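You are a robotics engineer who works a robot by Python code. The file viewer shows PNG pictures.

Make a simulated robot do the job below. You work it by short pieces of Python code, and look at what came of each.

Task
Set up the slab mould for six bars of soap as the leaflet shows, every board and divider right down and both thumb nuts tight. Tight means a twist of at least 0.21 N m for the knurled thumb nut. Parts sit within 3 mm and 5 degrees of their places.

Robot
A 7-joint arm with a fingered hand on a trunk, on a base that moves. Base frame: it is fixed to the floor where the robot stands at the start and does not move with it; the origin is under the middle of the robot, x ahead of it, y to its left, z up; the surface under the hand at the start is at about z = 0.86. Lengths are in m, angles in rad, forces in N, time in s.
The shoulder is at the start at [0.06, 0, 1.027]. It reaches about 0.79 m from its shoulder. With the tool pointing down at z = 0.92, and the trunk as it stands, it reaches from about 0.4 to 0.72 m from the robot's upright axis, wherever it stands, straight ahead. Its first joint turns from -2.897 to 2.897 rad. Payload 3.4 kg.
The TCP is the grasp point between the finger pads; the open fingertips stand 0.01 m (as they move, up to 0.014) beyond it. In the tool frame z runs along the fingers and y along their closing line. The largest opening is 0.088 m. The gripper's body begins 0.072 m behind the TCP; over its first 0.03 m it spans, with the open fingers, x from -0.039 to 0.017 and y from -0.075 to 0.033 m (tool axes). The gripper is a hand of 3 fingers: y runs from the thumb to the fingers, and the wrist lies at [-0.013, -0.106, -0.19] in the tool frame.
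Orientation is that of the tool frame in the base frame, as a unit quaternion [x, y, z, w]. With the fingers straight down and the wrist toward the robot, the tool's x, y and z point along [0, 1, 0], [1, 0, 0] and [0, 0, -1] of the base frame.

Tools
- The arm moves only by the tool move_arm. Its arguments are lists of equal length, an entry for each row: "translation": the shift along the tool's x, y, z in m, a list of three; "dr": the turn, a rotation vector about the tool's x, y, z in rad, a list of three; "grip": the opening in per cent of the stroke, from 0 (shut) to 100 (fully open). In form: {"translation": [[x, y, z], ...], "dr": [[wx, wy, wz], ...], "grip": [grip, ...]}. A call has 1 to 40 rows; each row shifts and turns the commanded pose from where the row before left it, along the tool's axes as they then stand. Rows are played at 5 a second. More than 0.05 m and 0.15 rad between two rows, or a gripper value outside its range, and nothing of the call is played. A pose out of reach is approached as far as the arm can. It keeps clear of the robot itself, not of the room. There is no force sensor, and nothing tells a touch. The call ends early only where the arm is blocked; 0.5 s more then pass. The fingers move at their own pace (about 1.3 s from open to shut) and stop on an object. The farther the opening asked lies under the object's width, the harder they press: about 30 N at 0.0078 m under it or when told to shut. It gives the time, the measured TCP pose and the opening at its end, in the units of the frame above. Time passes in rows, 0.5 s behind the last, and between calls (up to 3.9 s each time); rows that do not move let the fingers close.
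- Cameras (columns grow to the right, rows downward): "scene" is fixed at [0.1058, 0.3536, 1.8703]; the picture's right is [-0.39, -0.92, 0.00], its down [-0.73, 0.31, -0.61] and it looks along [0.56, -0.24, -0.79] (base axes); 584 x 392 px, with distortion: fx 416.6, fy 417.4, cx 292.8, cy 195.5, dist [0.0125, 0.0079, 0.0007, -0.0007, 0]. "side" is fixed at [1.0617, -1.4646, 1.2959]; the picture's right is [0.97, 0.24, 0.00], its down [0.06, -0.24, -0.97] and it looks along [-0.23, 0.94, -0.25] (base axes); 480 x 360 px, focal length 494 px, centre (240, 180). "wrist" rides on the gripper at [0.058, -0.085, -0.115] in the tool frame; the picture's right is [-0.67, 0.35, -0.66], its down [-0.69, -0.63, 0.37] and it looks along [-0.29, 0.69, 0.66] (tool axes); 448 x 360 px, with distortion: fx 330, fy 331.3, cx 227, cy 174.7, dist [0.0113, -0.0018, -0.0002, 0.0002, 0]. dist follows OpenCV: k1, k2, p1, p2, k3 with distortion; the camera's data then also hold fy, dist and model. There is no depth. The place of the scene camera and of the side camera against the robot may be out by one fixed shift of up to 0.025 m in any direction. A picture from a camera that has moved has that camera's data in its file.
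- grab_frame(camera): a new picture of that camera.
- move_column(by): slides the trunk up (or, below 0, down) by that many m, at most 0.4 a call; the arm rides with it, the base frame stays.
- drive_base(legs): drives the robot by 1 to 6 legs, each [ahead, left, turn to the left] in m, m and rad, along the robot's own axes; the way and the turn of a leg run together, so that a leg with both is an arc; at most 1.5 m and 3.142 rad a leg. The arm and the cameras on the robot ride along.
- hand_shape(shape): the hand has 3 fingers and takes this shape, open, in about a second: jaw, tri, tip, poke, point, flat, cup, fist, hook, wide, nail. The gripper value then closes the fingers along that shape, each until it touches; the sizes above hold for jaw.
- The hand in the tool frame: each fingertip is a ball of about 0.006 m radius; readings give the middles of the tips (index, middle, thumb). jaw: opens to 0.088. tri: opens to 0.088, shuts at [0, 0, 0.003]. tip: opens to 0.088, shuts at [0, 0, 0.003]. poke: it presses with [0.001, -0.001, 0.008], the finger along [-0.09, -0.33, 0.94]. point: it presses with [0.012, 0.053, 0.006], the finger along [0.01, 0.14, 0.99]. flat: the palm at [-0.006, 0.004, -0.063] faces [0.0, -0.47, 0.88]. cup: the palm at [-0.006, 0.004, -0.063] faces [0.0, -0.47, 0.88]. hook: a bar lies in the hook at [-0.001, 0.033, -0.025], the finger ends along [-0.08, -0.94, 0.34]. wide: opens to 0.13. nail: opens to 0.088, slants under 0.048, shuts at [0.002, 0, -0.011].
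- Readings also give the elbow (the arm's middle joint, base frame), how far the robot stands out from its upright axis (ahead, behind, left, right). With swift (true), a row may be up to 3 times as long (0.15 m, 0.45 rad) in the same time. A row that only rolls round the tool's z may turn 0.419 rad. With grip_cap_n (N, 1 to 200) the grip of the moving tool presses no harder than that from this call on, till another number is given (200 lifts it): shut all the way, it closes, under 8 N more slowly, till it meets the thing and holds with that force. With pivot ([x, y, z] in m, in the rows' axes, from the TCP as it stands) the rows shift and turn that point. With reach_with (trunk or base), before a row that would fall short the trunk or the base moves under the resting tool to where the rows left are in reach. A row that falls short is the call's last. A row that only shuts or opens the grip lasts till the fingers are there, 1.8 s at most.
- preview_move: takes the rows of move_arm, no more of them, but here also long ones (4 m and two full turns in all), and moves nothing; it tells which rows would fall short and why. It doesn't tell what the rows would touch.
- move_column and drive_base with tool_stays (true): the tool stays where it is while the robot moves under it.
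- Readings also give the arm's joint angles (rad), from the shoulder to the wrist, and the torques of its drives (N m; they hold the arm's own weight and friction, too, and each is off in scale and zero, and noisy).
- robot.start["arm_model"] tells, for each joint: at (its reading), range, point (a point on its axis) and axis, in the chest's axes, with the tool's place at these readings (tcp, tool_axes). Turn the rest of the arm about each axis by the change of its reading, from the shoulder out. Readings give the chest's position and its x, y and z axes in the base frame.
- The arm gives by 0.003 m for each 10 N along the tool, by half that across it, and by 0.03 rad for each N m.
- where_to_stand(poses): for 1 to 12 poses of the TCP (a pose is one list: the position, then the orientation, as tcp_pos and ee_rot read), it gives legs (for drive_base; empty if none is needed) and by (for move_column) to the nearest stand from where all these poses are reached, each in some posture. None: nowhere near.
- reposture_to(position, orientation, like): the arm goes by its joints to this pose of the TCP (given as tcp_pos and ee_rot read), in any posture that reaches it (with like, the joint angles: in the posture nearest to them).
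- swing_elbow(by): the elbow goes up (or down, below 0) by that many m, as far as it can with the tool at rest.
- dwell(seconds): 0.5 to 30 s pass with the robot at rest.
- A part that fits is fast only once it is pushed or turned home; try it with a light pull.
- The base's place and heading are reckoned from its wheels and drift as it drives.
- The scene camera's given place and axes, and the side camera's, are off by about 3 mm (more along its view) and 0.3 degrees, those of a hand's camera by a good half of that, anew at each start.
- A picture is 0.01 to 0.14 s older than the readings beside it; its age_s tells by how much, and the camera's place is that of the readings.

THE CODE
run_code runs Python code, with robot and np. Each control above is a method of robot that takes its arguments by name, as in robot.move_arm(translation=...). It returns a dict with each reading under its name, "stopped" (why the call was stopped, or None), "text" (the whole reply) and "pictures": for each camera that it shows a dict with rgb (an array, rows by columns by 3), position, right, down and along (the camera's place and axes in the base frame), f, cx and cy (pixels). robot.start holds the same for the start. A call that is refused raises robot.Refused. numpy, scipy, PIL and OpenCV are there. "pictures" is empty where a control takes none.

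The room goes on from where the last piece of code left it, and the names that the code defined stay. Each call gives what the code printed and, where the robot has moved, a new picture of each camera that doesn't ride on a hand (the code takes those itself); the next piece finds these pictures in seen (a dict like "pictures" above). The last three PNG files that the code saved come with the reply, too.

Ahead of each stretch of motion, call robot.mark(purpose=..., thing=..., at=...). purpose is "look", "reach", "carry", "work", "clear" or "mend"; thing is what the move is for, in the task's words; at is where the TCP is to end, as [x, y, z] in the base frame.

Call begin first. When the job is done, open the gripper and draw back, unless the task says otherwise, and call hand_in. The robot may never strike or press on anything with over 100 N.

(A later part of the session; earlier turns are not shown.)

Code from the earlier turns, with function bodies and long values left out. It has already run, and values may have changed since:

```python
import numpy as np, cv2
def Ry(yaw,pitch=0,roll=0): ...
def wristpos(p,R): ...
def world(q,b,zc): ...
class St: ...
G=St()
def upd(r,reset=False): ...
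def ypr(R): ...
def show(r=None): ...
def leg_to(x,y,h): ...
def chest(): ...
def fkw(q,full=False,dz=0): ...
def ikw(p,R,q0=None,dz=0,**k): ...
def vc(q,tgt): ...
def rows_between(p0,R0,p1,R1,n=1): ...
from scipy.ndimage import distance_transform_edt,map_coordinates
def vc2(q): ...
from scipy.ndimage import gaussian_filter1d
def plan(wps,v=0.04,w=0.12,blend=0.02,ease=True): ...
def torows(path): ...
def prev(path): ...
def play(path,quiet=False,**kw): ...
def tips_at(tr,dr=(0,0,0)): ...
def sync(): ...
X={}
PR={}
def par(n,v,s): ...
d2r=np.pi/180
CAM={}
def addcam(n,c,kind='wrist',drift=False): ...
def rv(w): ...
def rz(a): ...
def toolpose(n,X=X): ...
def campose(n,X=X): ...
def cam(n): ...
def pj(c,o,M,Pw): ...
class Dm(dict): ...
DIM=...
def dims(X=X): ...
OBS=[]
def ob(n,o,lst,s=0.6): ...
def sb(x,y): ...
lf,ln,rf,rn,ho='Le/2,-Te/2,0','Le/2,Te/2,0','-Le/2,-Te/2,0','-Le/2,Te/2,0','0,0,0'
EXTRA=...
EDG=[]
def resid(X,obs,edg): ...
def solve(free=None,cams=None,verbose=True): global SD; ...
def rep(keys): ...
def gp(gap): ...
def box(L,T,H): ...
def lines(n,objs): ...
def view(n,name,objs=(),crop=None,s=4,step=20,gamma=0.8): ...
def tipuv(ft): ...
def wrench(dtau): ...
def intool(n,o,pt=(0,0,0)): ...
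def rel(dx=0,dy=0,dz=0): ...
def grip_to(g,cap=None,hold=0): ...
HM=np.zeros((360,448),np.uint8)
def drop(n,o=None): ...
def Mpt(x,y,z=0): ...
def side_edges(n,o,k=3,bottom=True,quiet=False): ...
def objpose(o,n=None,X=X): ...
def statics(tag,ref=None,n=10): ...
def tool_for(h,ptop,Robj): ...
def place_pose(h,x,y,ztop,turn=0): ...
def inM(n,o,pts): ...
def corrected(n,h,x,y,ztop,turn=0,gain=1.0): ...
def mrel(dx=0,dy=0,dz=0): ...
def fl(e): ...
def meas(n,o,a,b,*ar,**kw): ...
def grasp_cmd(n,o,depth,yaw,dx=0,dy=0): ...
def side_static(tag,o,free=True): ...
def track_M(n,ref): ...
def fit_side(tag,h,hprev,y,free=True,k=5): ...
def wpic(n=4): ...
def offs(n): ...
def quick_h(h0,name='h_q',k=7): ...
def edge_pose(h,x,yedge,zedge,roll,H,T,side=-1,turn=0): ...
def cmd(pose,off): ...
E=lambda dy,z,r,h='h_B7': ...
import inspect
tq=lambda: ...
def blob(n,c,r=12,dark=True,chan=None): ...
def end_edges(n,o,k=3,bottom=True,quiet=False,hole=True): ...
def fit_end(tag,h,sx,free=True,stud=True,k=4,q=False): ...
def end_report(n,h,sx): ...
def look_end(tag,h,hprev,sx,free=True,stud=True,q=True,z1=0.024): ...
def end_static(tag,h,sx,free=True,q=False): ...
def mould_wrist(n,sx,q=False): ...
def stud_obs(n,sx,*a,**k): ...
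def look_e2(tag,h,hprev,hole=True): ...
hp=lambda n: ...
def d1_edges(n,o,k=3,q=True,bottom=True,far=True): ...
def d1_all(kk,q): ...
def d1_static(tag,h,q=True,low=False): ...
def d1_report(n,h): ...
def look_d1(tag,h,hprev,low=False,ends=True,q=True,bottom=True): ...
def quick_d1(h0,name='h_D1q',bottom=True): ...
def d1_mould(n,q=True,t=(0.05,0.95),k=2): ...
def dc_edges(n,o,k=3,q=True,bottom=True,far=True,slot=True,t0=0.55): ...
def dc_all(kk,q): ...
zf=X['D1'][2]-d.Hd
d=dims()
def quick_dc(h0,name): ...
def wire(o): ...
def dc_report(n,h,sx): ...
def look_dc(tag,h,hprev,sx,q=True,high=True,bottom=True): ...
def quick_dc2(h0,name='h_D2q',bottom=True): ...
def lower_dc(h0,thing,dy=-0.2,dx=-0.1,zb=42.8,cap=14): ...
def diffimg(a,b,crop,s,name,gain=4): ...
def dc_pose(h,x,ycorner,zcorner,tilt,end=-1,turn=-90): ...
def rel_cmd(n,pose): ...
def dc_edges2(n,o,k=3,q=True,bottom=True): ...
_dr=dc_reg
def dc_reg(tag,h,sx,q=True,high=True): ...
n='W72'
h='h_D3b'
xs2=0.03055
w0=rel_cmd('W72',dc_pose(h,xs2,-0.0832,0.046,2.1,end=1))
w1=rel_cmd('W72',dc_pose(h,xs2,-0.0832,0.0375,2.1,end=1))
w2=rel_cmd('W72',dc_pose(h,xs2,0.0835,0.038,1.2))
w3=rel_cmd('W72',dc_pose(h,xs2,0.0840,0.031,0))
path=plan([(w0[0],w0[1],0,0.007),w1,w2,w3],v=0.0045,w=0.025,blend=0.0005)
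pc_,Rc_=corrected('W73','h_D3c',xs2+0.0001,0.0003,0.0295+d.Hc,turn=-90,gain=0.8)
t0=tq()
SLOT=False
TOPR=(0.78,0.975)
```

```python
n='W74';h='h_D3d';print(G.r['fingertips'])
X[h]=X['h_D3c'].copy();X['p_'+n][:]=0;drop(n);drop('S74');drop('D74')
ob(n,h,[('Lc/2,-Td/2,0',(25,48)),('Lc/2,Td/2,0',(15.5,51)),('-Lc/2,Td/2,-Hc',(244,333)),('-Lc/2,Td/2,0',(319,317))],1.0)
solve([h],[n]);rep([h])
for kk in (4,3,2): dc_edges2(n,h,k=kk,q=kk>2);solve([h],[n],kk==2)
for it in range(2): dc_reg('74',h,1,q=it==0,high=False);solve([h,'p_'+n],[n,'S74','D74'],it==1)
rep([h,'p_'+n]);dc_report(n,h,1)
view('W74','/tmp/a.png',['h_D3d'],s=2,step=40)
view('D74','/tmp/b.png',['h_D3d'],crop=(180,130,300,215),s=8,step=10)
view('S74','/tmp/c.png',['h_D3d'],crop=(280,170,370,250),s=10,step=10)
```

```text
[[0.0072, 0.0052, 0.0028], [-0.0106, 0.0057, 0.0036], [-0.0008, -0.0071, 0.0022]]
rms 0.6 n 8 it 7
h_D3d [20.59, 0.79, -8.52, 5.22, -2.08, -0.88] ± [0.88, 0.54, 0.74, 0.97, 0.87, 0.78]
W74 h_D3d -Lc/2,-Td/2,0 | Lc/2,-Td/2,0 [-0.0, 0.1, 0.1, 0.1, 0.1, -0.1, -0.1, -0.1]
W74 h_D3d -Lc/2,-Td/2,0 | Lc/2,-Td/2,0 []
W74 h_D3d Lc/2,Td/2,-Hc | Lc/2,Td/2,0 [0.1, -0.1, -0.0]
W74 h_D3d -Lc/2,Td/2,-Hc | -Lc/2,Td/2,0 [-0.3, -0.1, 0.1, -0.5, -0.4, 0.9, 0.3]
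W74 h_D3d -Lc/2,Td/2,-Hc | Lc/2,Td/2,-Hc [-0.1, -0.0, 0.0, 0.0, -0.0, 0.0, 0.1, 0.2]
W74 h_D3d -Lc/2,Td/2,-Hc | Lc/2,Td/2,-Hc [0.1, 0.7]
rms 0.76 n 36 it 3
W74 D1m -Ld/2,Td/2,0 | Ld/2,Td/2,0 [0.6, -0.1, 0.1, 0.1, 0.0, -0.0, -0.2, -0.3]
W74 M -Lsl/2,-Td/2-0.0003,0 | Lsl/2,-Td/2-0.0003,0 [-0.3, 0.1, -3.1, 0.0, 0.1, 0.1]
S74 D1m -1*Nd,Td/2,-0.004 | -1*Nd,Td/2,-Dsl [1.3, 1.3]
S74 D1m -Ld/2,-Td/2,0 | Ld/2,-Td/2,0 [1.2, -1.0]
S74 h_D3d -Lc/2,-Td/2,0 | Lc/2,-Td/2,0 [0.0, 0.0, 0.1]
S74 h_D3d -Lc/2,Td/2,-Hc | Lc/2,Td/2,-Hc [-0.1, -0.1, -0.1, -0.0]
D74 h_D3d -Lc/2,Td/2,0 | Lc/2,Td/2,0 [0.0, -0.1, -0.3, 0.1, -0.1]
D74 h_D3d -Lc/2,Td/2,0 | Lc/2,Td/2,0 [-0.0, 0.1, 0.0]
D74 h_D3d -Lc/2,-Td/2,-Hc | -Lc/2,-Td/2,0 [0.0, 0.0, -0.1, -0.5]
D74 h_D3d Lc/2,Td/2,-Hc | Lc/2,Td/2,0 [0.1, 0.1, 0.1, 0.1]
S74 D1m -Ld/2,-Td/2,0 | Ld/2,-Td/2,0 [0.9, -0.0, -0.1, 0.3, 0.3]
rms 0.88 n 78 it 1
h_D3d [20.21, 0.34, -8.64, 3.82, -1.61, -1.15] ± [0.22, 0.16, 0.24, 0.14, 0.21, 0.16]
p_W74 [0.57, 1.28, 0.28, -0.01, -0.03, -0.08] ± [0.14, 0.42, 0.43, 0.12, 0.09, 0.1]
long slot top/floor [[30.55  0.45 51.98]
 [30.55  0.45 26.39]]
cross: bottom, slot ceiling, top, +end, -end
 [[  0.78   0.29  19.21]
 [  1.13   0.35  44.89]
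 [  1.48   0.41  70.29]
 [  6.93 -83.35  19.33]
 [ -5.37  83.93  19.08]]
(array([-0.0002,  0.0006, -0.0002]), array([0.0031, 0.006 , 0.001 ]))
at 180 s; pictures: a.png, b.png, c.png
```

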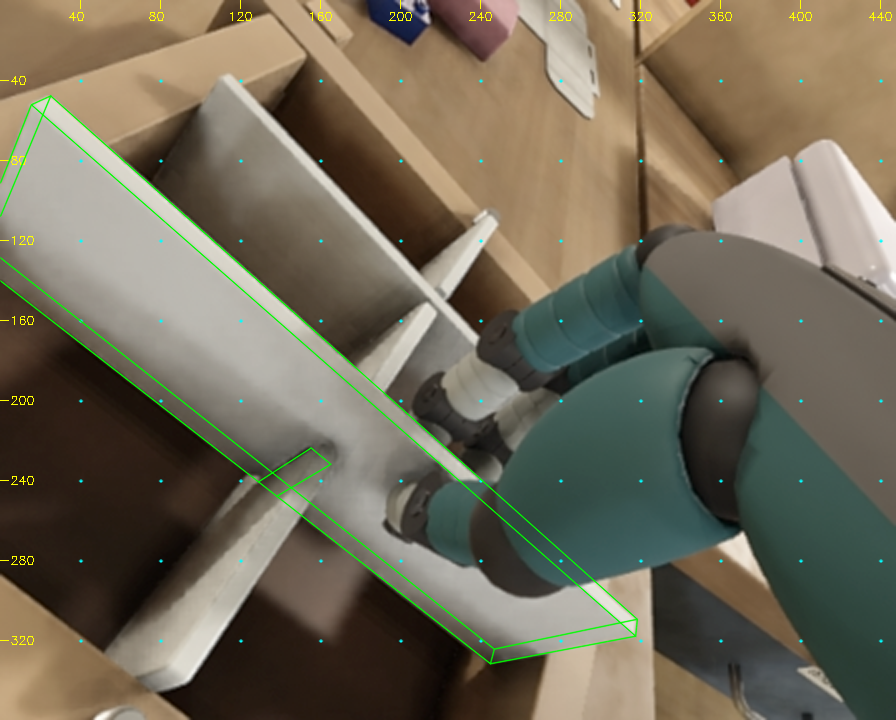

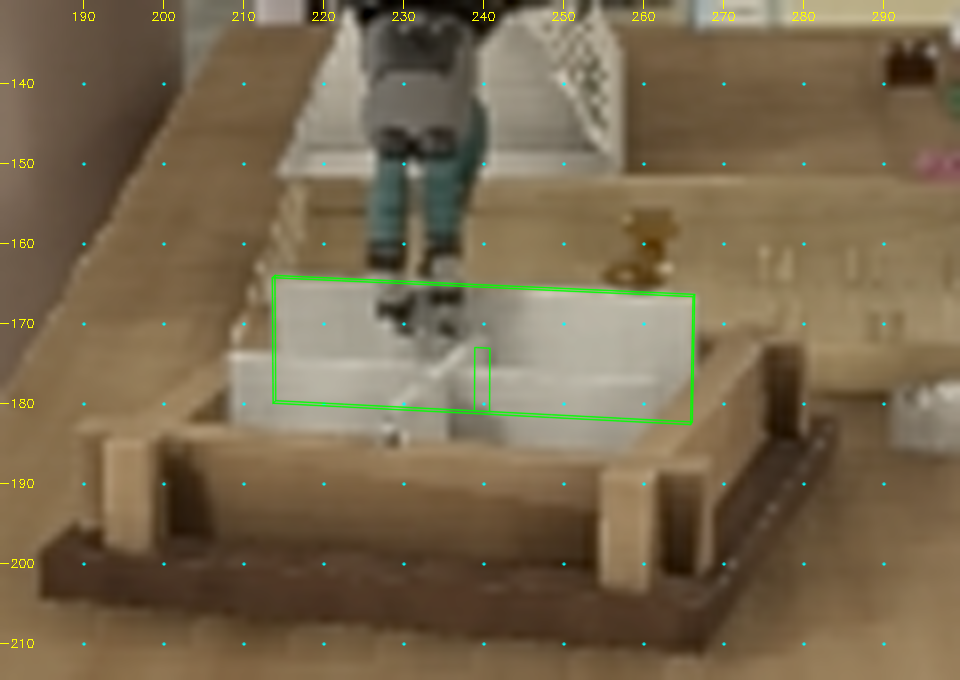

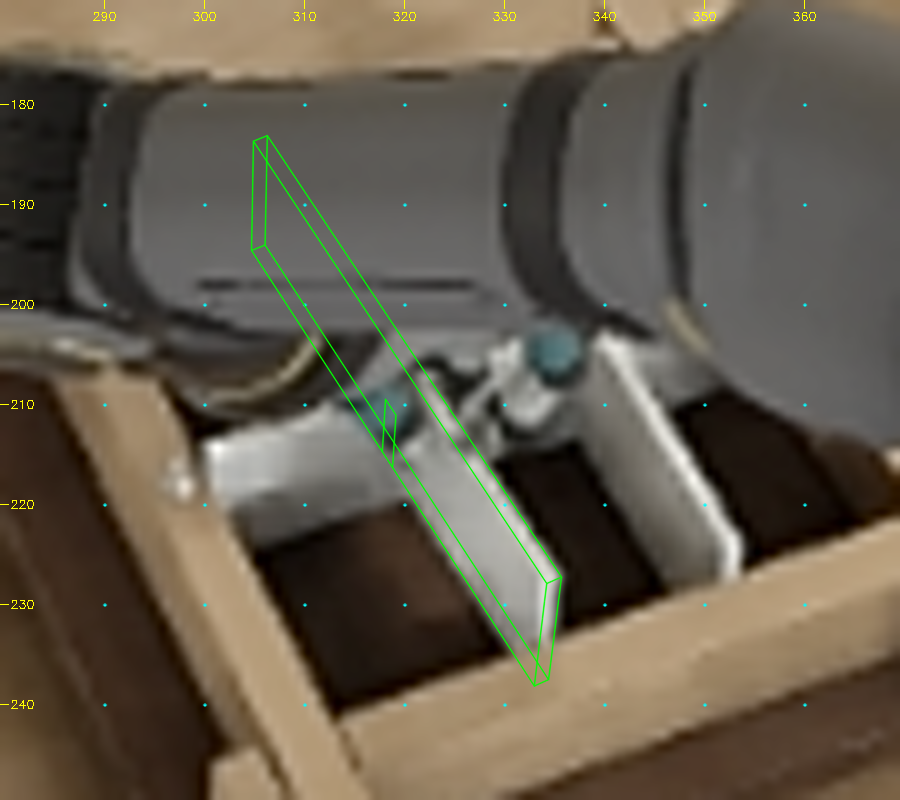

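```python
pc_,Rc_=corrected('W74','h_D3d',xs2+0.0002,0.0003,0.006+d.Hc,turn=-90,gain=0.95);print((pc_-G.pc)*1000,ypr(Rc_))
robot.mark(purpose='carry',thing='second cross divider',at=(pc_+[0,0,-0.006]).tolist())
t0=tq()
play(plan([(pc_,Rc_)],v=0.004,w=0.025,blend=0.0005),grip_cap_n=14);print(wrench(tq()-t0).round(1))
look_dc('75','h_D3e','h_D3d',1,high=False)
view('W75','/tmp/a.png',['h_D3e'],s=2,step=40)
view('S75','/tmp/c.png',['h_D3e'],crop=(280,170,370,250),s=10,step=10)
```

```text
[  0.0545   0.3079 -13.1705] [-92.2327  -4.0318   1.9899]
t 181.6 stop None tcp [0.6909 0.0098 0.9295] err mm [-0.8034 -0.3846 -0.2174] ZYX [-92.2516  -4.0878   2.0302] roterr deg [-0.0576 -0.0379 -0.016 ] gap 0.0018
  q [ 0.789  0.826  0.846  1.735 -1.34   1.417  2.445] tau [-0.49, -9.48, 2.34, -4.14, -0.21, 0.44, 0.13] chest [0.1971, 0.0798, 1.1143] elbow [0.4443, 0.0035, 1.272]
[-0.7  0.2  0.7  0.7 -0.2  0.3]
rms 0.77 n 66 it 1
h_D3e [19.94, 0.18, -8.83, 4.01, -1.34, -2.12] ± [0.27, 0.19, 0.3, 0.18, 0.3, 0.2]
p_W75 [0.61, 1.02, 0.21, -0.06, 0.2, -0.11] ± [0.17, 0.43, 0.45, 0.12, 0.09, 0.1]
long slot top/floor [[30.55  0.45 51.98]
 [30.55  0.45 26.39]]
cross: bottom, slot ceiling, top, +end, -end
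 [[  1.11   0.41   7.56]
 [  1.18   0.57  33.25]
 [  1.24   0.73  58.65]
 [  2.65 -83.44   8.08]
 [ -0.42  84.26   7.04]]
(array([-0.0004,  0.0014,  0.0011]), array([-0.0014,  0.0038, -0.0014]))
at 182 s; pictures: scene, side, a.png, c.png
```

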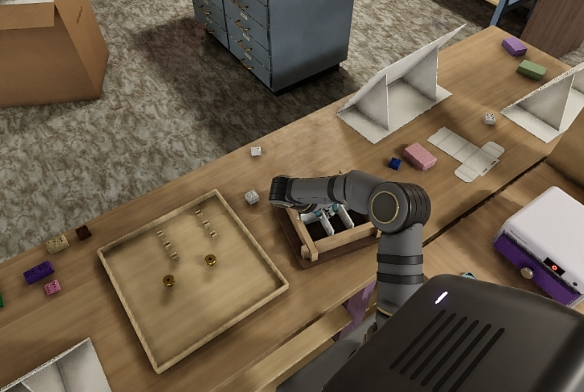

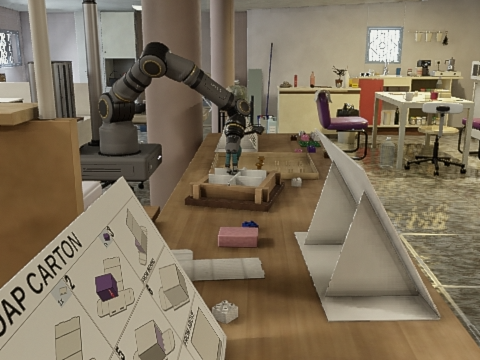

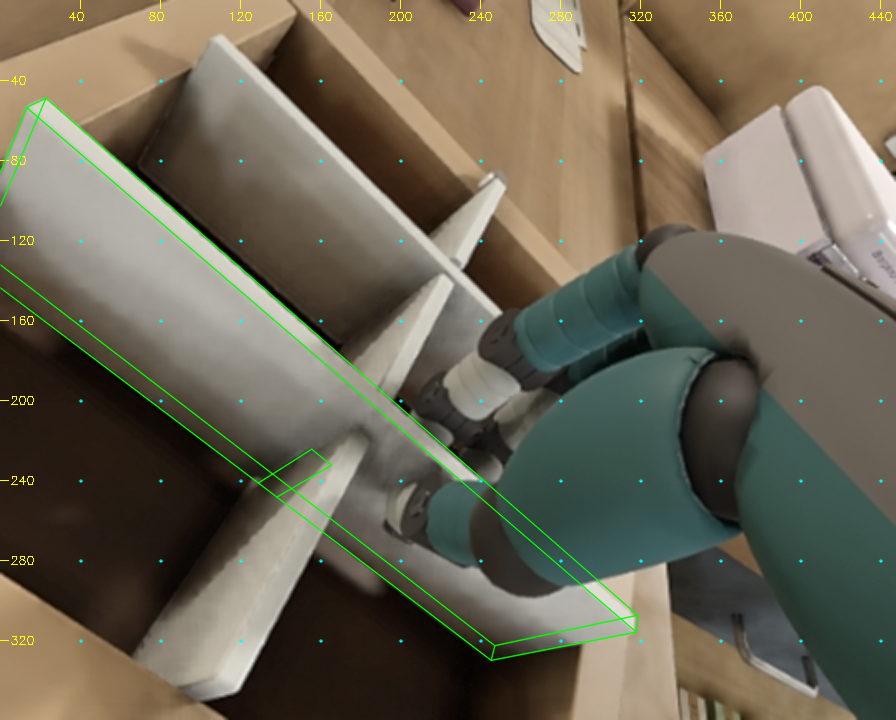

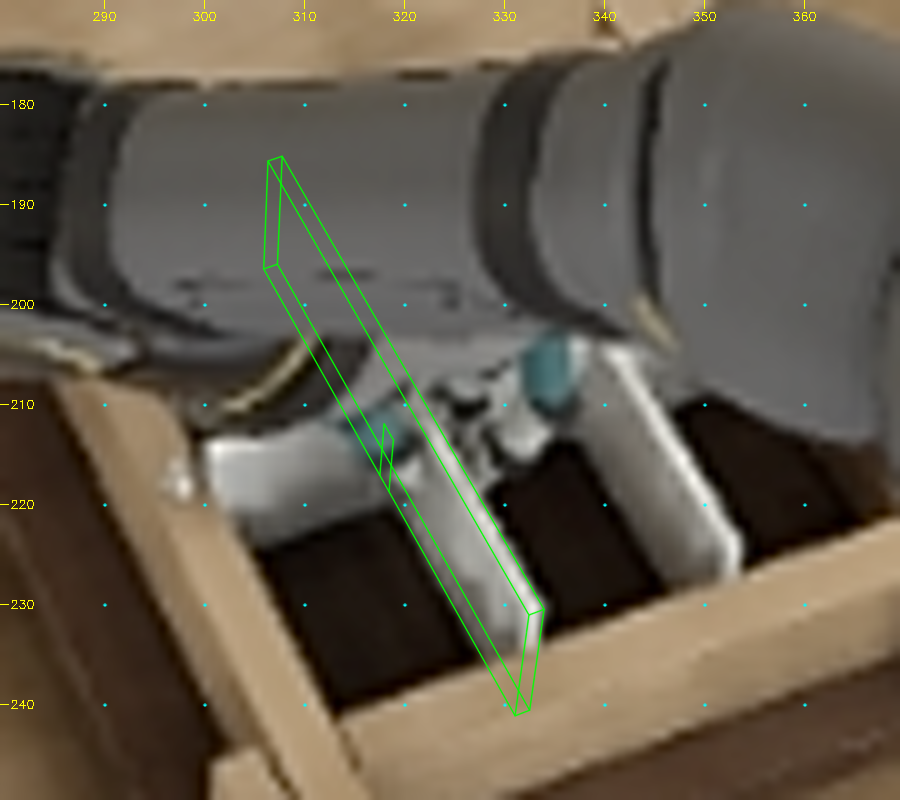

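```python
pc_,Rc_=corrected('W75','h_D3e',xs2+0.0004,0.0003,0.004+d.Hc,turn=-90,gain=1.0);print((pc_-G.pc)*1000,ypr(Rc_))
pe=pc_+[0,0,-0.0055]
robot.mark(purpose='work',thing='second cross divider',at=pe.tolist())
t0=tq()
play([(pc_,Rc_,0),(pc_+[0,0,-0.003],Rc_,0),(pe,Rc_,0)],grip_cap_n=14);print(wrench(tq()-t0).round(1))
look_dc('76','h_D3f','h_D3e',1,high=False)
view('W76','/tmp/a.png',['h_D3f'],s=2,step=40)
view('D76','/tmp/b.png',[],crop=(180,140,300,215),s=8,step=10)
view('S76','/tmp/c.png',['h_D3f'],crop=(280,170,370,250),s=10,step=10)
```

```text
[ 0.3667 -0.4682 -3.434 ] [-93.2574  -3.8951   1.6287]
t 182.5 stop None tcp [0.6918 0.0104 0.9239] err mm [-0.2702  0.6836  3.1166] ZYX [-93.2723  -4.0786   1.7223] roterr deg [-0.1884 -0.0828 -0.0084] gap 0.0003
  q [ 0.771  0.85   0.831  1.712 -1.337  1.426  2.456] tau [-0.47, -6.3, 1.46, -2.63, 0.37, -0.3, 0.07] chest [0.1966, 0.0799, 1.1145] elbow [0.4469, 0.006, 1.2702]
[-0.1  0.2  7.8 -0.1  0.1 -0.1]
rms 0.99 n 63 it 3
h_D3f [20.41, 0.26, -9.08, 4.47, -1.6, -2.2] ± [0.29, 0.19, 0.34, 0.19, 0.31, 0.22]
p_W76 [-0.29, 0.51, 0.18, -0.06, 0.17, -0.11] ± [0.18, 0.43, 0.45, 0.12, 0.1, 0.1]
long slot top/floor [[30.55  0.45 51.98]
 [30.55  0.45 26.39]]
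cross: bottom, slot ceiling, top, +end, -end
 [[  0.67   0.6    0.77]
 [  0.53   0.49  26.46]
 [  0.4    0.38  51.86]
 [  0.72 -83.27   0.42]
 [  0.62  84.46   1.13]]
(array([-0.0009,  0.0015,  0.0031]), array([-0.0041,  0.0036, -0.0021]))
at 183 s; pictures: scene, side, a.png, b.png, c.png
```

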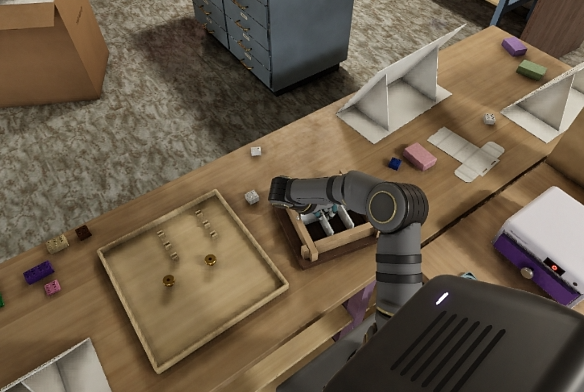

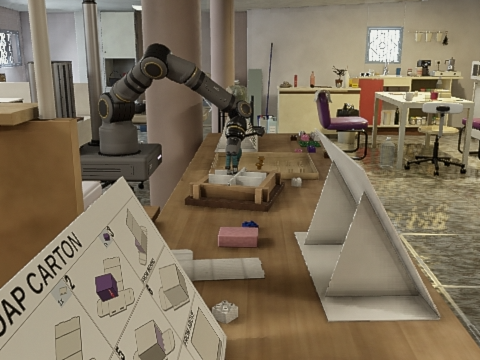

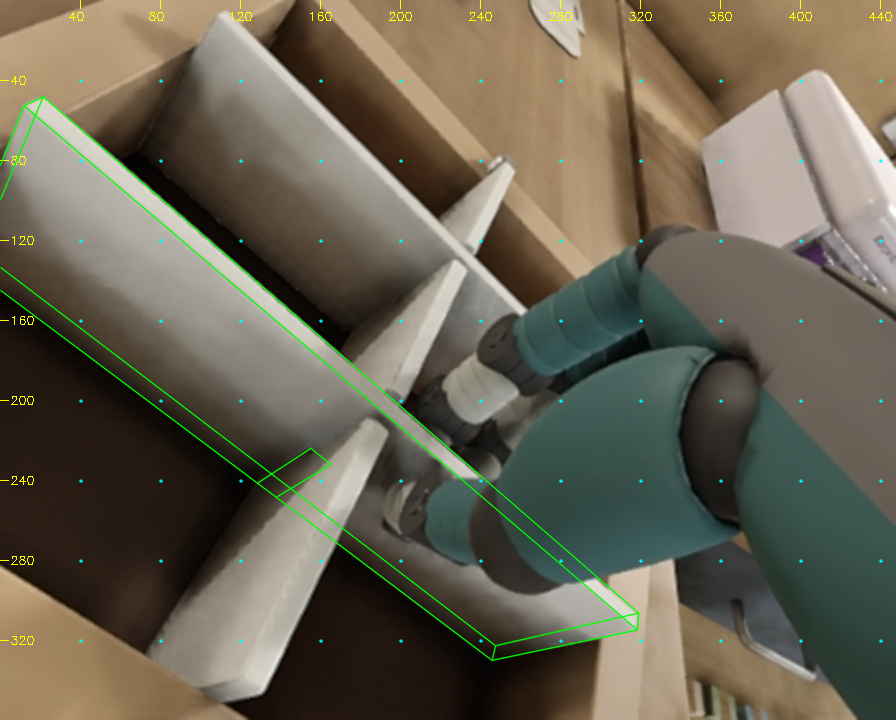

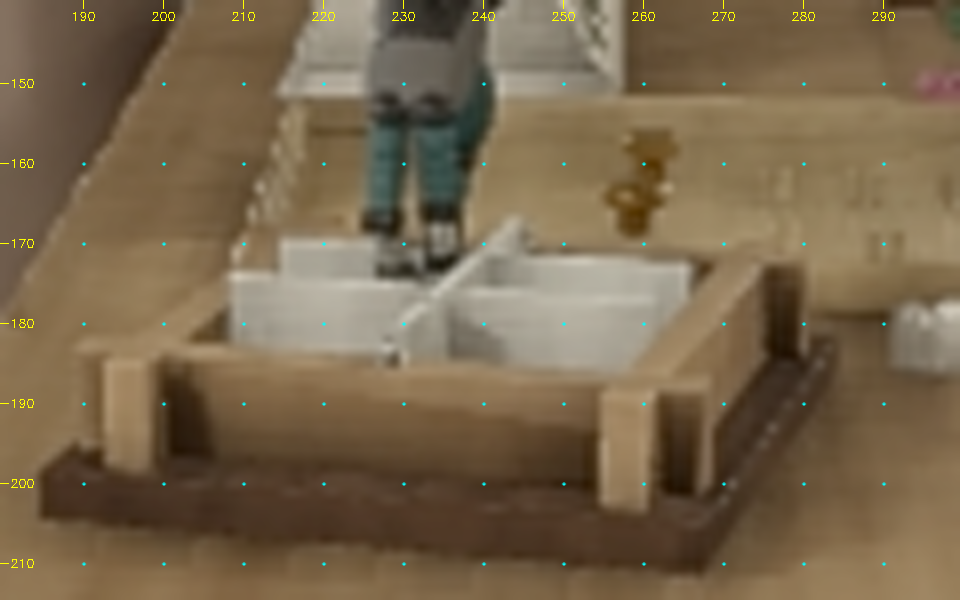

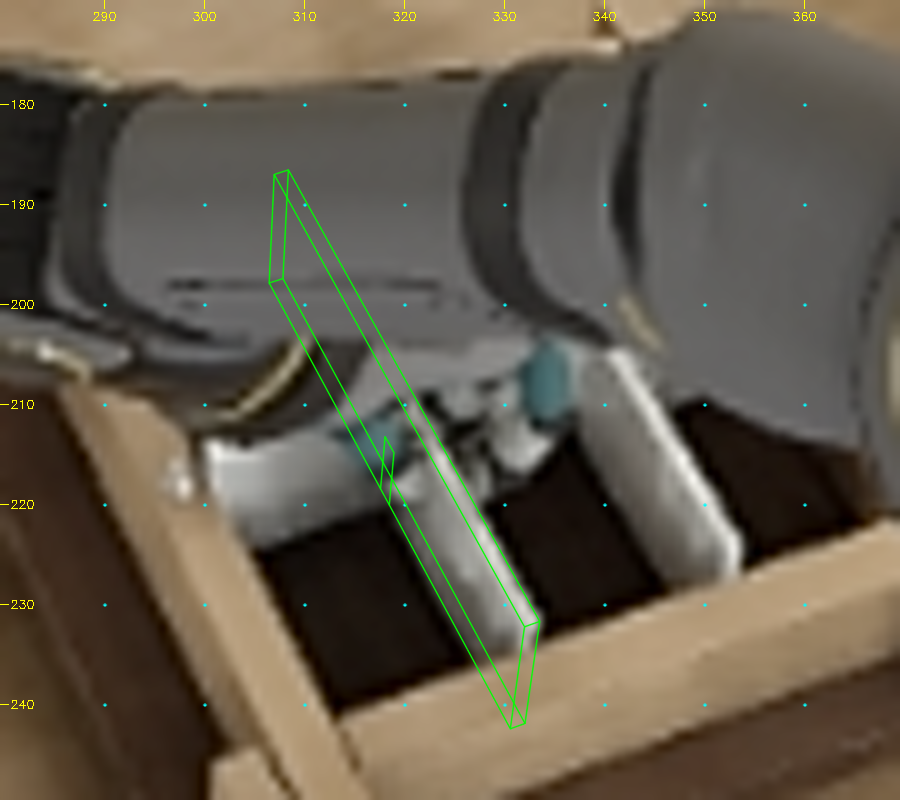

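```python
print(X['N1'],X['N2'])
view('W29','/tmp/a.png',['N1'],crop=(120,35,195,110),s=12,step=10,gamma=0.7)
view('W48','/tmp/b.png',['N1','N2'],crop=(260,5,330,90),s=11,step=10,gamma=0.7)
view('W45','/tmp/c.png',['N1','N2'],crop=(245,12,315,97),s=11,step=10,gamma=0.7)
r1=robot.grab_frame(camera='wrist');r2=robot.grab_frame(camera='wrist');print([k for k in r1]);print(r1.get('joint torques'),r2.get('joint torques'));print(G.r["joints allow a turn about the tool's z of"])
```

```text
[0.6909 0.4505 0.8894] [0.7065 0.3346 0.8894]
['stopped', 'text', 'taken', 'pictures']
None None
[1.745, -1.745]
at 183 s; pictures: a.png, b.png, c.png
```

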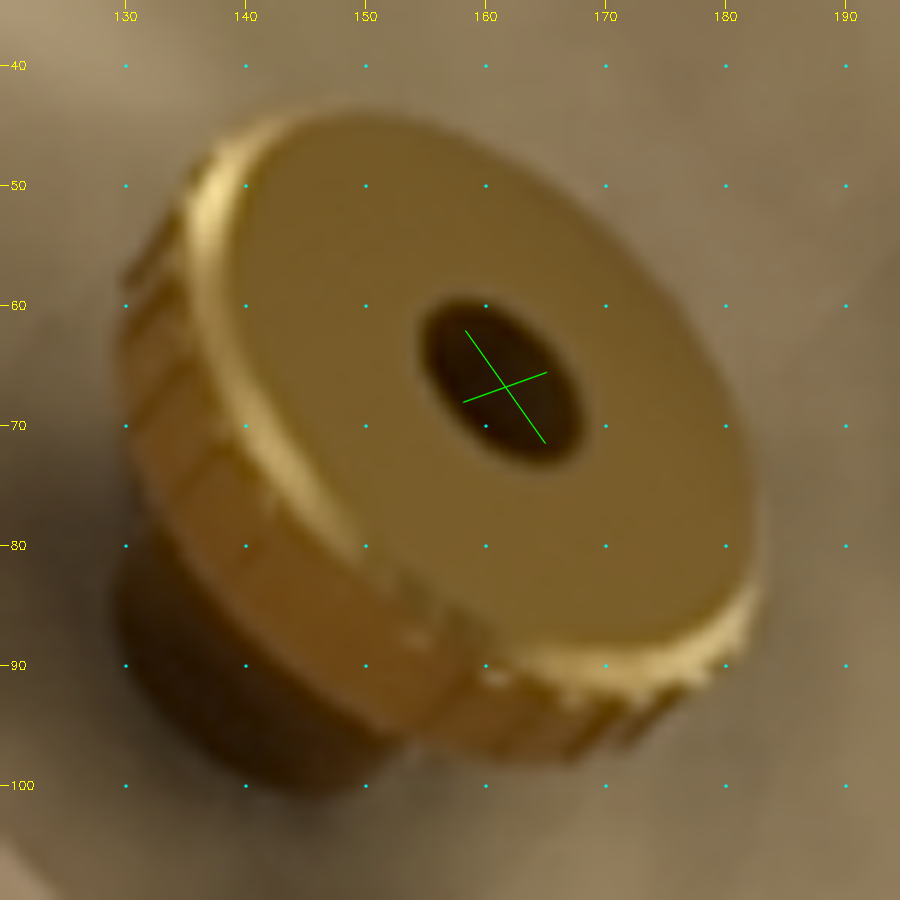

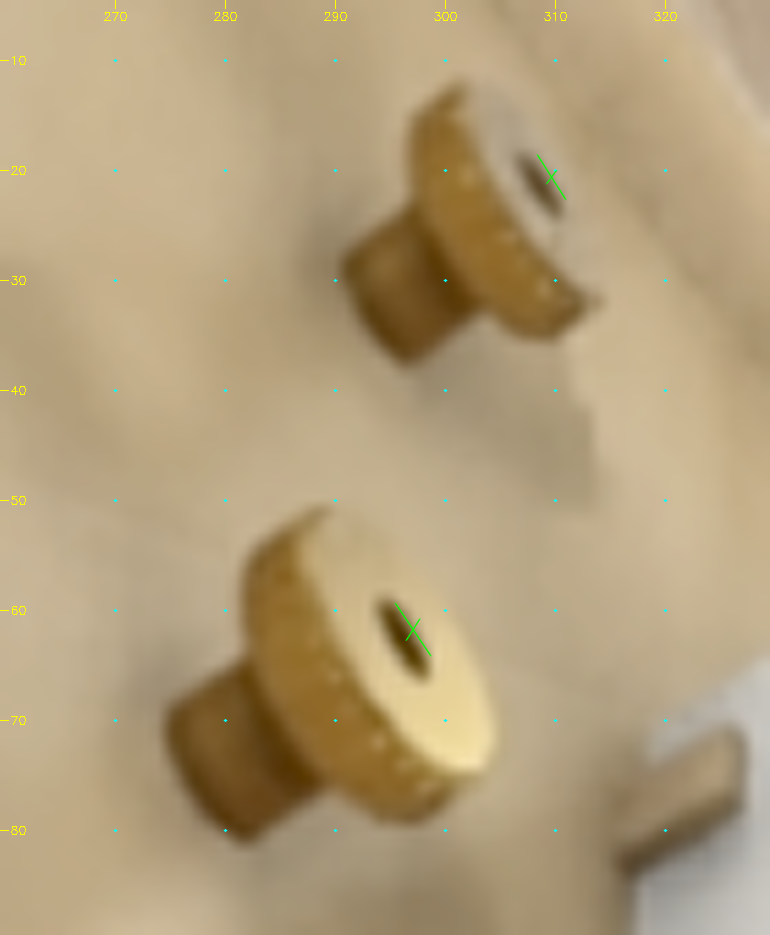

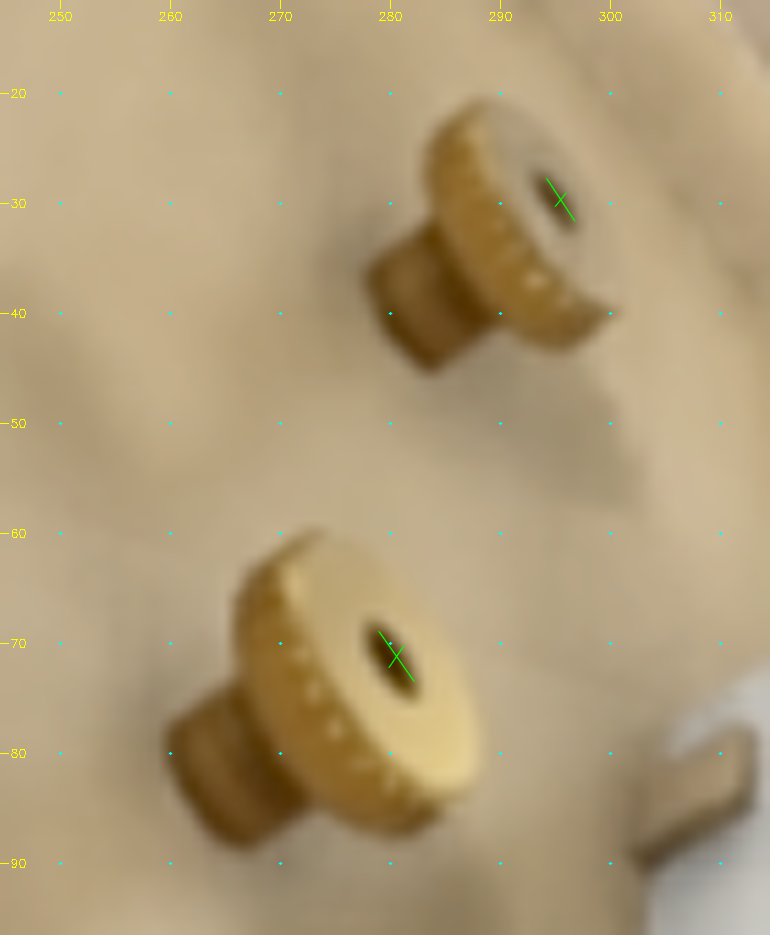

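```python
for k_,v_ in dict(Rn=(0.015,0.002),Tn=(0.008,0.003),Rb=(0.0075,0.002),Hn=(0.0225,0.002),Rh=(0.004,0.001),Cc=(0.001,0.0005)).items():
    DIM[k_]=v_;par(k_,[v_[0]],[v_[1]])
_w3=wire
def circ(r,z,m=24): 
    P_=[f'({r})*{np.cos(a):.5f},({r})*{np.sin(a):.5f},{z}' for a in np.linspace(0,2*np.pi,m+1)];return list(zip(P_[:-1],P_[1:]))
def wire(o):
    oo=o[2:] if o.startswith('h_') else o
    if oo[0]=='N': return circ('Rn-Cc','0')+circ('Rn','-Tn+Cc')+circ('Rb','-Hn')+circ('Rh','0',12)
    return _w3(o)
def cmeas(n,o,r,z,a0,a1,ns=8,k=2.5,s=0.4,thr=1.0,chan=None,quiet=False,add=True,mask=True,cx='0'):
    """circle edge; angles in deg, 0 = toward the camera"""
    c=CAM[n]['c'];f=c['f32'];dd=dims();c0,M_=campose(n);p,R=objpose(o,n);x0=eval(cx,{},dd);v=R.T@(c0-p)-[x0,0,0];a_=np.arctan2(v[1],v[0]);out=[]
    for a in a_+np.radians(np.linspace(a0,a1,ns)):
        ex=lambda a:f'({cx}+({r})*{np.cos(a):.6f},({r})*{np.sin(a):.6f},{z})'
        uv=pj(c,c0,M_,np.array([eval(ex(a+da),{},dd) for da in(-0.05,0,0.05)])@R.T+p);q=uv[1];tg=uv[2]-uv[0];tg/=np.linalg.norm(tg);nr=np.array([-tg[1],tg[0]])
        if not(3<q[0]<f.shape[1]-4 and 3<q[1]<f.shape[0]-4):continue
        if mask and CAM[n]['kind']=='wrist' and HM[int(q[1]),int(q[0])]:continue
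        ss=np.arange(-k-1,k+1.01,0.25);g=q+ss[:,None,None]*nr+np.linspace(-0.8,0.8,3)[None,:,None]*tg
        pr=np.stack([map_coordinates(f[...,j],[g[...,1],g[...,0]],order=1,mode='nearest').mean(1) for j in range(3)],1)
        if chan is not None: pr=(pr@np.array(chan,float))[:,None]
        gr=gaussian_filter1d(pr,2,axis=0,order=1)*4;sc=np.linalg.norm(gr,axis=1)/np.sqrt(pr.shape[1]);i=4+np.argmax(sc[4:-4])
        if sc[i]<thr or sc[i]<sc[i-1] or sc[i]<sc[i+1]:continue
        off=ss[i]+0.25*0.5*(sc[i-1]-sc[i+1])/(sc[i-1]-2*sc[i]+sc[i+1]-1e-9);out.append(off)
        if add: co=compile(ex(a),'','eval');EDG.append((n,o,co,co,np.array([0.]),(q+off*nr)[None],nr,s))
    if not quiet: print(n,o,r,z,np.round(out,1).tolist())
cams=['W28','W29','W30','W36','W45','W48','W44']
for o in('N1','N2'): PR[o]=(X[o].copy(),np.array([0.003,0.003,0.002]))
OBS[:]=[o for o in OBS if not(o[1] in('N1','N2') and o[0] in cams)]
EXTRA[:]=[lambda Y:[(Y['N1'][2]-Y['Hn'][0]-zf)/0.0004,(Y['N2'][2]-Y['Hn'][0]-zf)/0.0004]]
for it in range(3):
    q=it<2
    for n in cams:
        for o in (('N1','N2') if n in('W45','W48','W44') else ('N1',)):
            drop(n,o);far=n in('W45','W48','W44')
            pr=pj(CAM[n]['c'],*campose(n),X[o][None])[0]
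            if far: ob(n,o,[(ho,blob(n,pr-[0.8,-0.8],5)[0])],0.3)
            else: cmeas(n,o,'Rh','0',0,330,12,quiet=q,s=0.3);cmeas(n,o,'Rn-Cc','0',120,240,8,quiet=q,chan=[0.5,0.5,-1])
            cmeas(n,o,'Rn','-Tn+Cc',45,80,4,quiet=q,chan=[0.5,0.5,-1]);cmeas(n,o,'Rn','-Tn+Cc',-80,-45,4,quiet=q,chan=[0.5,0.5,-1]);cmeas(n,o,'Rn','-Tn+Cc',-20,20,3,quiet=q)
            cmeas(n,o,'Rb','-Hn',-70,70,8,quiet=q)
    solve(['N1','N2','Rn','Tn','Rb','Hn','Rh','Cc']+['p_'+n for n in('W45','W48','W44')],cams+['S','W0','W1','W2','W4','W5','W6'])
EXTRA[:]=[]
rep(['N1','N2','Rn','Tn','Rb','Hn','Rh','Cc'])
view('W29','/tmp/a.png',['N1'],crop=(120,35,195,110),s=12,step=10,gamma=0.7)
view('W48','/tmp/b.png',['N1','N2'],crop=(260,5,330,90),s=11,step=10,gamma=0.7)
```

```text
rms 1.22 n 1014 it 3
rms 1.16 n 1037 it 2
W28 N1 Rh 0 [-0.4, -0.3, 0.1, 0.3, 0.7, 0.5, 0.4, 0.2, -0.0, -0.3, -0.4, -0.4]
W28 N1 Rn-Cc 0 [1.2, 0.4, 0.2, 0.6, -0.5, -0.4, 0.2, 1.6]
W28 N1 Rn -Tn+Cc [1.1, -2.2, -0.2]
W28 N1 Rn -Tn+Cc [-1.3, -2.5, 1.3, 0.8]
W28 N1 Rn -Tn+Cc [0.5, 0.8, 0.7]
W28 N1 Rb -Hn [-0.5, -0.5, -0.5, -0.3, -0.1, -0.1, 0.3]
W29 N1 Rh 0 [-0.3, -0.2, -0.1, -0.0, 0.3, 0.3, 0.4, 0.4, 0.3, 0.1, -0.1, -0.3]
W29 N1 Rn-Cc 0 [0.3, 0.5, -0.1, 0.0, 0.2, 0.3, 0.2, 0.7]
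W29 N1 Rn -Tn+Cc [0.5, 0.7, 0.4, -1.1]
W29 N1 Rn -Tn+Cc [-2.2, 1.5, 1.4, 0.8]
W29 N1 Rn -Tn+Cc [0.6, 0.3, 0.4]
W29 N1 Rb -Hn [-0.0, -0.3, -0.2, -0.4, -0.4, -0.4, -0.1, 0.1]
W30 N1 Rh 0 [1.4, 1.1, 0.0, -1.4, -1.9, -1.7, -1.5, -1.2, -0.5, 0.8, 2.0, 1.8]
W30 N1 Rn-Cc 0 [-1.3, -1.9, -1.9, -1.6, -1.4, -1.3, -1.1, -0.2]
W30 N1 Rn -Tn+Cc [1.3, 1.5, -2.6, -2.1]
W30 N1 Rn -Tn+Cc [-0.5, 2.5]
W30 N1 Rn -Tn+Cc [2.2, 2.0, 1.7]
W30 N1 Rb -Hn [1.6, 1.5, 1.6, 1.3, 0.9, 0.5, 0.4, -0.2]
W36 N1 Rh 0 [-0.6, -0.5, -0.1, 0.2, 0.5, 0.6, 0.5, 0.5, 0.2, -0.5, -0.6, -0.7]
W36 N1 Rn-Cc 0 [0.3, 0.3, 0.3, 0.2, 0.2, -0.0, 0.0, 0.3]
W36 N1 Rn -Tn+Cc [-0.3, 0.3, 0.9, 1.1]
W36 N1 Rn -Tn+Cc [0.3, -0.2, -0.3]
W36 N1 Rn -Tn+Cc [-0.3, -0.3, -0.2]
W36 N1 Rb -Hn [-0.3, 1.7, -0.8, -0.7, -0.8, -0.7, -0.5, -0.1]
W45 N1 Rn -Tn+Cc [-0.2, -0.3, -0.4, -0.7]
W45 N1 Rn -Tn+Cc [-0.9, -0.9, -0.6, -0.4]
W45 N1 Rn -Tn+Cc [0.0, 0.1, 0.1]
W45 N1 Rb -Hn [0.0, 0.1, 0.1, 0.2, 0.1, 0.1, 0.1, -0.0]
W45 N2 Rn -Tn+Cc [-0.1, -0.2, -0.2, -0.3]
W45 N2 Rn -Tn+Cc [-0.6, -0.6, -0.6, -0.4]
W45 N2 Rn -Tn+Cc [-0.1, 0.2, 0.2]
W45 N2 Rb -Hn [0.0, 0.1, 0.1, 0.1, 0.0, 0.2, 0.1, -0.1]
W48 N1 Rn -Tn+Cc [-0.3, -0.4, -0.5, -0.7]
W48 N1 Rn -Tn+Cc [-0.7, -0.5, -0.3, -0.2]
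W48 N1 Rn -Tn+Cc [0.2, 0.1, 0.2]
W48 N1 Rb -Hn [-0.1, 0.1, 0.1, 0.1, 0.2, 0.2, 0.2, 0.1]
W48 N2 Rn -Tn+Cc [-0.3, -0.4, -0.3, -0.2]
W48 N2 Rn -Tn+Cc [-0.6, -0.7, -0.7, -0.6]
W48 N2 Rn -Tn+Cc [0.1, 0.1, 0.1]
W48 N2 Rb -Hn [-0.1, -0.0, 0.1, 0.0, 0.1, 0.1, 0.1, 0.3]
W44 N1 Rn -Tn+Cc [-0.2, -0.3, -0.5, -0.6]
W44 N1 Rn -Tn+Cc [-0.6, -0.6, -0.5, -0.3]
W44 N1 Rn -Tn+Cc [-0.1, -0.0, 0.0]
W44 N1 Rb -Hn [-0.0, 0.1, 0.2, 0.1, 0.1, 0.1, 0.1, -0.0]
W44 N2 Rn -Tn+Cc [-0.3, -0.3, -0.2, -0.0]
W44 N2 Rn -Tn+Cc [-1.0, -1.1, -0.8, -0.7]
W44 N2 Rn -Tn+Cc [-0.1, 0.1, 0.3]
W44 N2 Rb -Hn [0.1, 0.3, 0.3, 0.1, 0.0, 0.1, 0.1, 0.0]
rms 1.16 n 1047 it 2
N1 [690.25, 450.52, 889.75] ± [0.18, 0.07, 0.17]
N2 [706.26, 334.69, 889.63] ± [0.18, 0.13, 0.16]
Rn [13.08] ± [0.09]
Tn [8.75] ± [0.13]
Rb [7.61] ± [0.11]
Hn [23.29] ± [0.13]
Rh [4.18] ± [0.04]
Cc [-0.53] ± [0.12]
at 183 s; pictures: a.png, b.png
```

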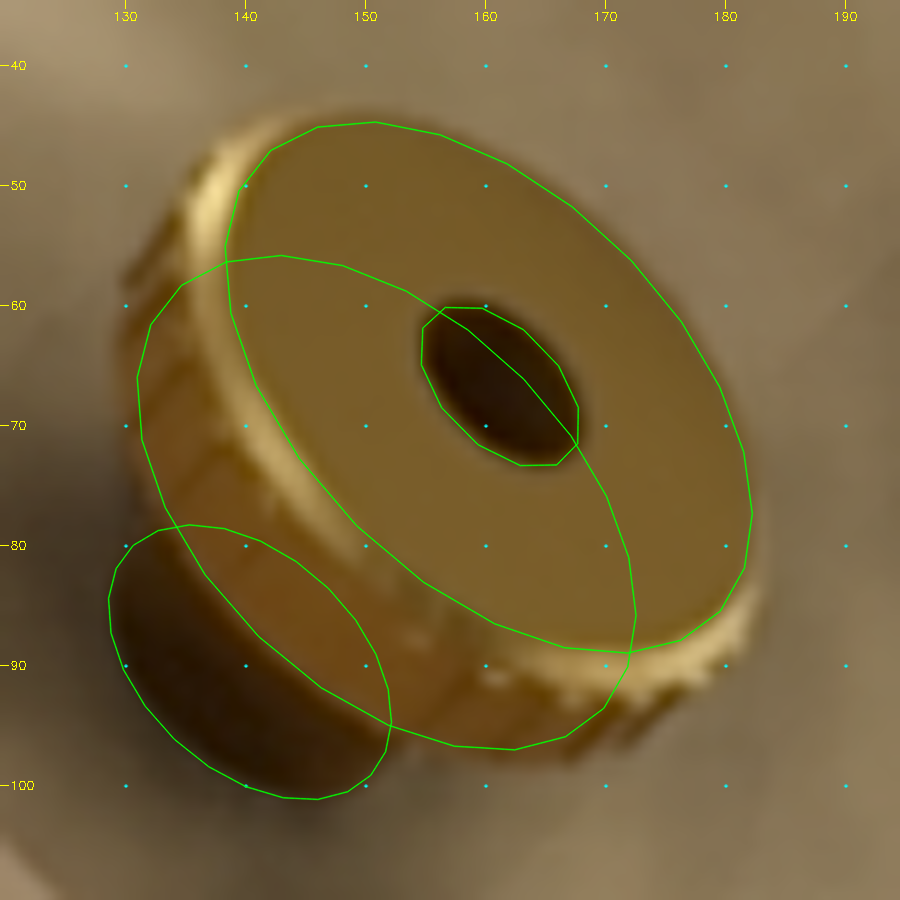

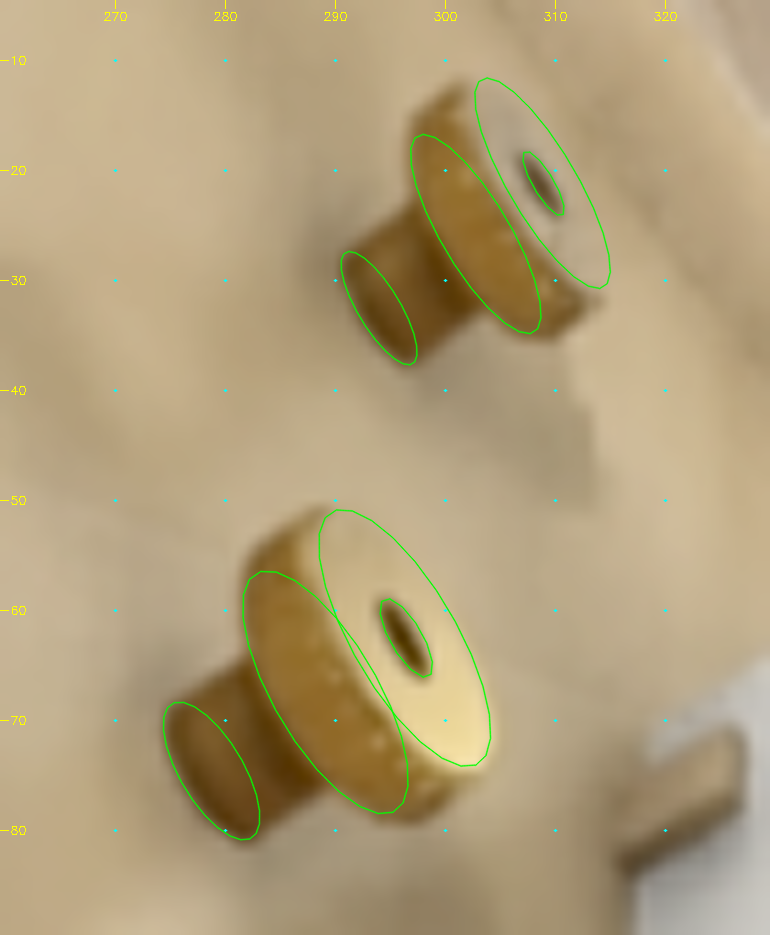

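```python
X['Rn'][0]=0.0145;X['Cc'][0]=0.0009;X['Tn'][0]=0.0092;X['Hn'][0]=0.0232;d=dims()
for n in cams: drop(n,'N1');drop(n,'N2')
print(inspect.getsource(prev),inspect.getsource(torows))
print([ (j['range']) for j in robot.start['arm_model']['joints']] if 'joints' in robot.start['arm_model'] else robot.start['arm_model'])
def pv(wps):
    r=robot.preview_move(**torows([(np.array(p),R,30.) for p,R in wps]));return r['text']
for nm,sx in(('N2',-1),('N1',1)):
    ps=Mpt(sx*d.Ns,0,0.066)
    print(nm,sx,[(y,round(float(np.linalg.norm(wristpos(ps,Ry(y))-[0.254,0.094,1.114])),3)) for y in range(-180,181,30)])
```

```text
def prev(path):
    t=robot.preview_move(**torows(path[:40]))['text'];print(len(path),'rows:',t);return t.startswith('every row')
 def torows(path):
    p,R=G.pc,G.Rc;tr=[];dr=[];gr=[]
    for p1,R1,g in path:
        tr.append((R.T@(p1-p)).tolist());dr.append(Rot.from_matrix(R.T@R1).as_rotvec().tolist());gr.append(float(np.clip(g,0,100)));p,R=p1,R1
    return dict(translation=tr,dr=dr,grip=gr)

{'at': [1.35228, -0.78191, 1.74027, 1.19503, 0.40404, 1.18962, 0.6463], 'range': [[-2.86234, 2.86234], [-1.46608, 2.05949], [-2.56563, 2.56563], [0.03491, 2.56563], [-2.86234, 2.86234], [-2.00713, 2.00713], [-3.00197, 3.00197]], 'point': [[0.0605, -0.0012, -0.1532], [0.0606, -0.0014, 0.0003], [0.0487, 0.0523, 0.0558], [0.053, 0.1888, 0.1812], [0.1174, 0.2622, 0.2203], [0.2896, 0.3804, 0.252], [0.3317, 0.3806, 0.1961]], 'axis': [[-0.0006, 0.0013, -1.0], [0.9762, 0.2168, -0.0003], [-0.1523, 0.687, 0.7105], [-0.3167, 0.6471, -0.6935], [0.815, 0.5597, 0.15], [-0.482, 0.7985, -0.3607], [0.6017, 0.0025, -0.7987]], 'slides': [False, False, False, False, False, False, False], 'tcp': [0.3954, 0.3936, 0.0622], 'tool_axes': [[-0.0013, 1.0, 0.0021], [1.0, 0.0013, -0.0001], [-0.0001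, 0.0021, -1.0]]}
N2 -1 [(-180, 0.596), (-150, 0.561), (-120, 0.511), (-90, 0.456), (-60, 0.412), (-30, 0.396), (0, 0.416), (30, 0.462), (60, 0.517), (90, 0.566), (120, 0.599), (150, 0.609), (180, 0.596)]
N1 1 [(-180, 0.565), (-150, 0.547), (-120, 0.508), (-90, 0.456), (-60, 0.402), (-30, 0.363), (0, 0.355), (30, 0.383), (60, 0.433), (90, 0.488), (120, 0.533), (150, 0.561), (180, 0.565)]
at 183 s; pictures: none, as the robot has not moved
```

```python
def sweep(nm,sx,yp,y0,y1,st=15):
    pn=X[nm]+[0,0,0.0];ps=Mpt(sx*d.Ns,0,0.064)
    wps=[(G.pc+[0,0,0.04],G.Rc),(pn+[0,0,0.05],Ry(yp)),(pn,Ry(yp)),(pn+[0,0,0.08],Ry(yp)),(ps+[0,0,0.03],Ry(y0))]
    ys=list(np.arange(y0,y1-1,-st));wps+=[(ps,Ry(y)) for y in ys]
    print(nm,sx,y0,y1,'rows 6..',len(wps),'\n',pv(wps)[:700])
sweep('N2',-1,45,90,-165)
sweep('N1',1,45,165,-165)
sweep('N1',1,45,135,-135)
```

```text
N2 -1 90 -165 rows 6.. 23 
 would fall short: row 23 (row 23: joint 6 at its end (1 is at the shoulder); short by 0.0 m and 0.087 rad; no clear posture reaches the last pose from here; it does with the base 0.1 m ahead and 0.0 to the left; it does with the tool turned by [-0.14, -0.227, 0.0] rad about the base axes; with reach_with the robot looks for a place from which the rows are in reach)
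fingertips at the last pose, as now bent (base frame): [[0.705, -0.125, 0.942], [0.7, -0.11, 0.942], [0.715, -0.115, 0.943]]
N1 1 165 -165 rows 6.. 28 
 every row is in reach
fingertips at the last pose, as now bent (base frame): [[0.71, 0.07, 0.943], [0.705, 0.086, 0.943], [0.719, 0.08, 0.944]]
N1 1 135 -135 rows 6.. 24 
 every row is in reach
fingertips at the last pose, as now bent (base frame): [[0.714, 0.07, 0.943], [0.702, 0.08, 0.943], [0.717, 0.083, 0.944]]
at 183 s; pictures: scene, side
```

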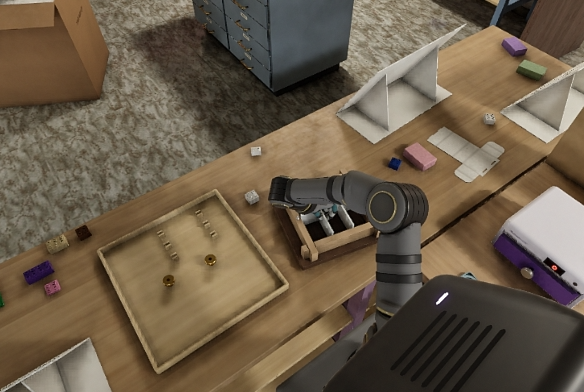

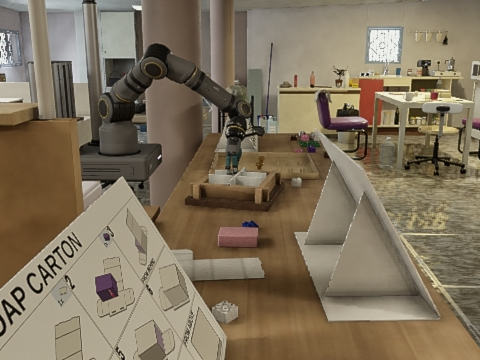

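```python
g2=gp(0.016);g3=gp(0.041)
pa=G.pc+[0,0,0.003];up=pa+[0,0,0.035]
robot.mark(purpose='clear',thing='second cross divider',at=up.tolist())
play([(pa,G.Rc,0),(pa,G.Rc,g2)],grip_cap_n=14)
addcam('W77',wpic(6))
Rt2=Ry(45);pN=X['N2']+[0,-0.001,0.021]+Rt2@[0.002,0,0]
path=plan([(up,G.Rc,g2,0.02),(pN+[-0.002,-0.03,0.04],Ry(38),g3),(pN,Rt2,g3,0.025)],v=0.045,w=0.14)
if prev(path):
    robot.mark(purpose='reach',thing='first thumb nut',at=pN.tolist())
    play(path)
    n='W78';addcam(n,wpic(6));statics('78',n);PR['p_'+n]=(np.zeros(6),np.array([0.0012]*3+[0.1*d2r]*3))
    view(n,'/tmp/a.png',['N1','N2'],s=2,step=40)
    view('D78','/tmp/b.png',[],crop=(180,140,300,215),s=8,step=10)
    view('S78','/tmp/c.png',[],crop=(260,160,400,280),s=7,step=10)
```

```text
t 184.0 stop None tcp [0.6916 0.01   0.9222] err mm [-0.4702  0.2836 -1.5834] ZYX [-93.2626  -3.9708   1.4895] roterr deg [-0.0676  0.1429 -0.0147] gap 0.0153
  q [ 0.771  0.85   0.831  1.71  -1.335  1.424  2.452] tau [-0.14, -10.1, 2.46, -3.86, -0.26, 0.33, 0.09] chest [0.1971, 0.0798, 1.1143] elbow [0.4446, 0.0021, 1.2699]
22 rows: every row is in reach
fingertips at the last pose, as now bent (base frame): [[0.712, 0.349, 0.908], [0.722, 0.339, 0.908], [0.695, 0.325, 0.908]]
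t 189.0 stop None tcp [0.7057 0.3352 0.9096] err mm [ 0.8582  0.0923 -1.0311] ZYX [44.8222  0.0881  0.2117] roterr deg [ 0.0877  0.2118 -0.178 ] gap 0.0398
  q [ 0.689  1.084  1.157  1.77  -1.489  0.518  0.569] tau [-0.51, -8.65, 4.78, -3.45, 0.06, -0.31, 0.06] chest [0.1955, 0.0814, 1.1137] elbow [0.4806, 0.012, 1.2238]
at 189 s; pictures: scene, side, a.png, b.png, c.png
```

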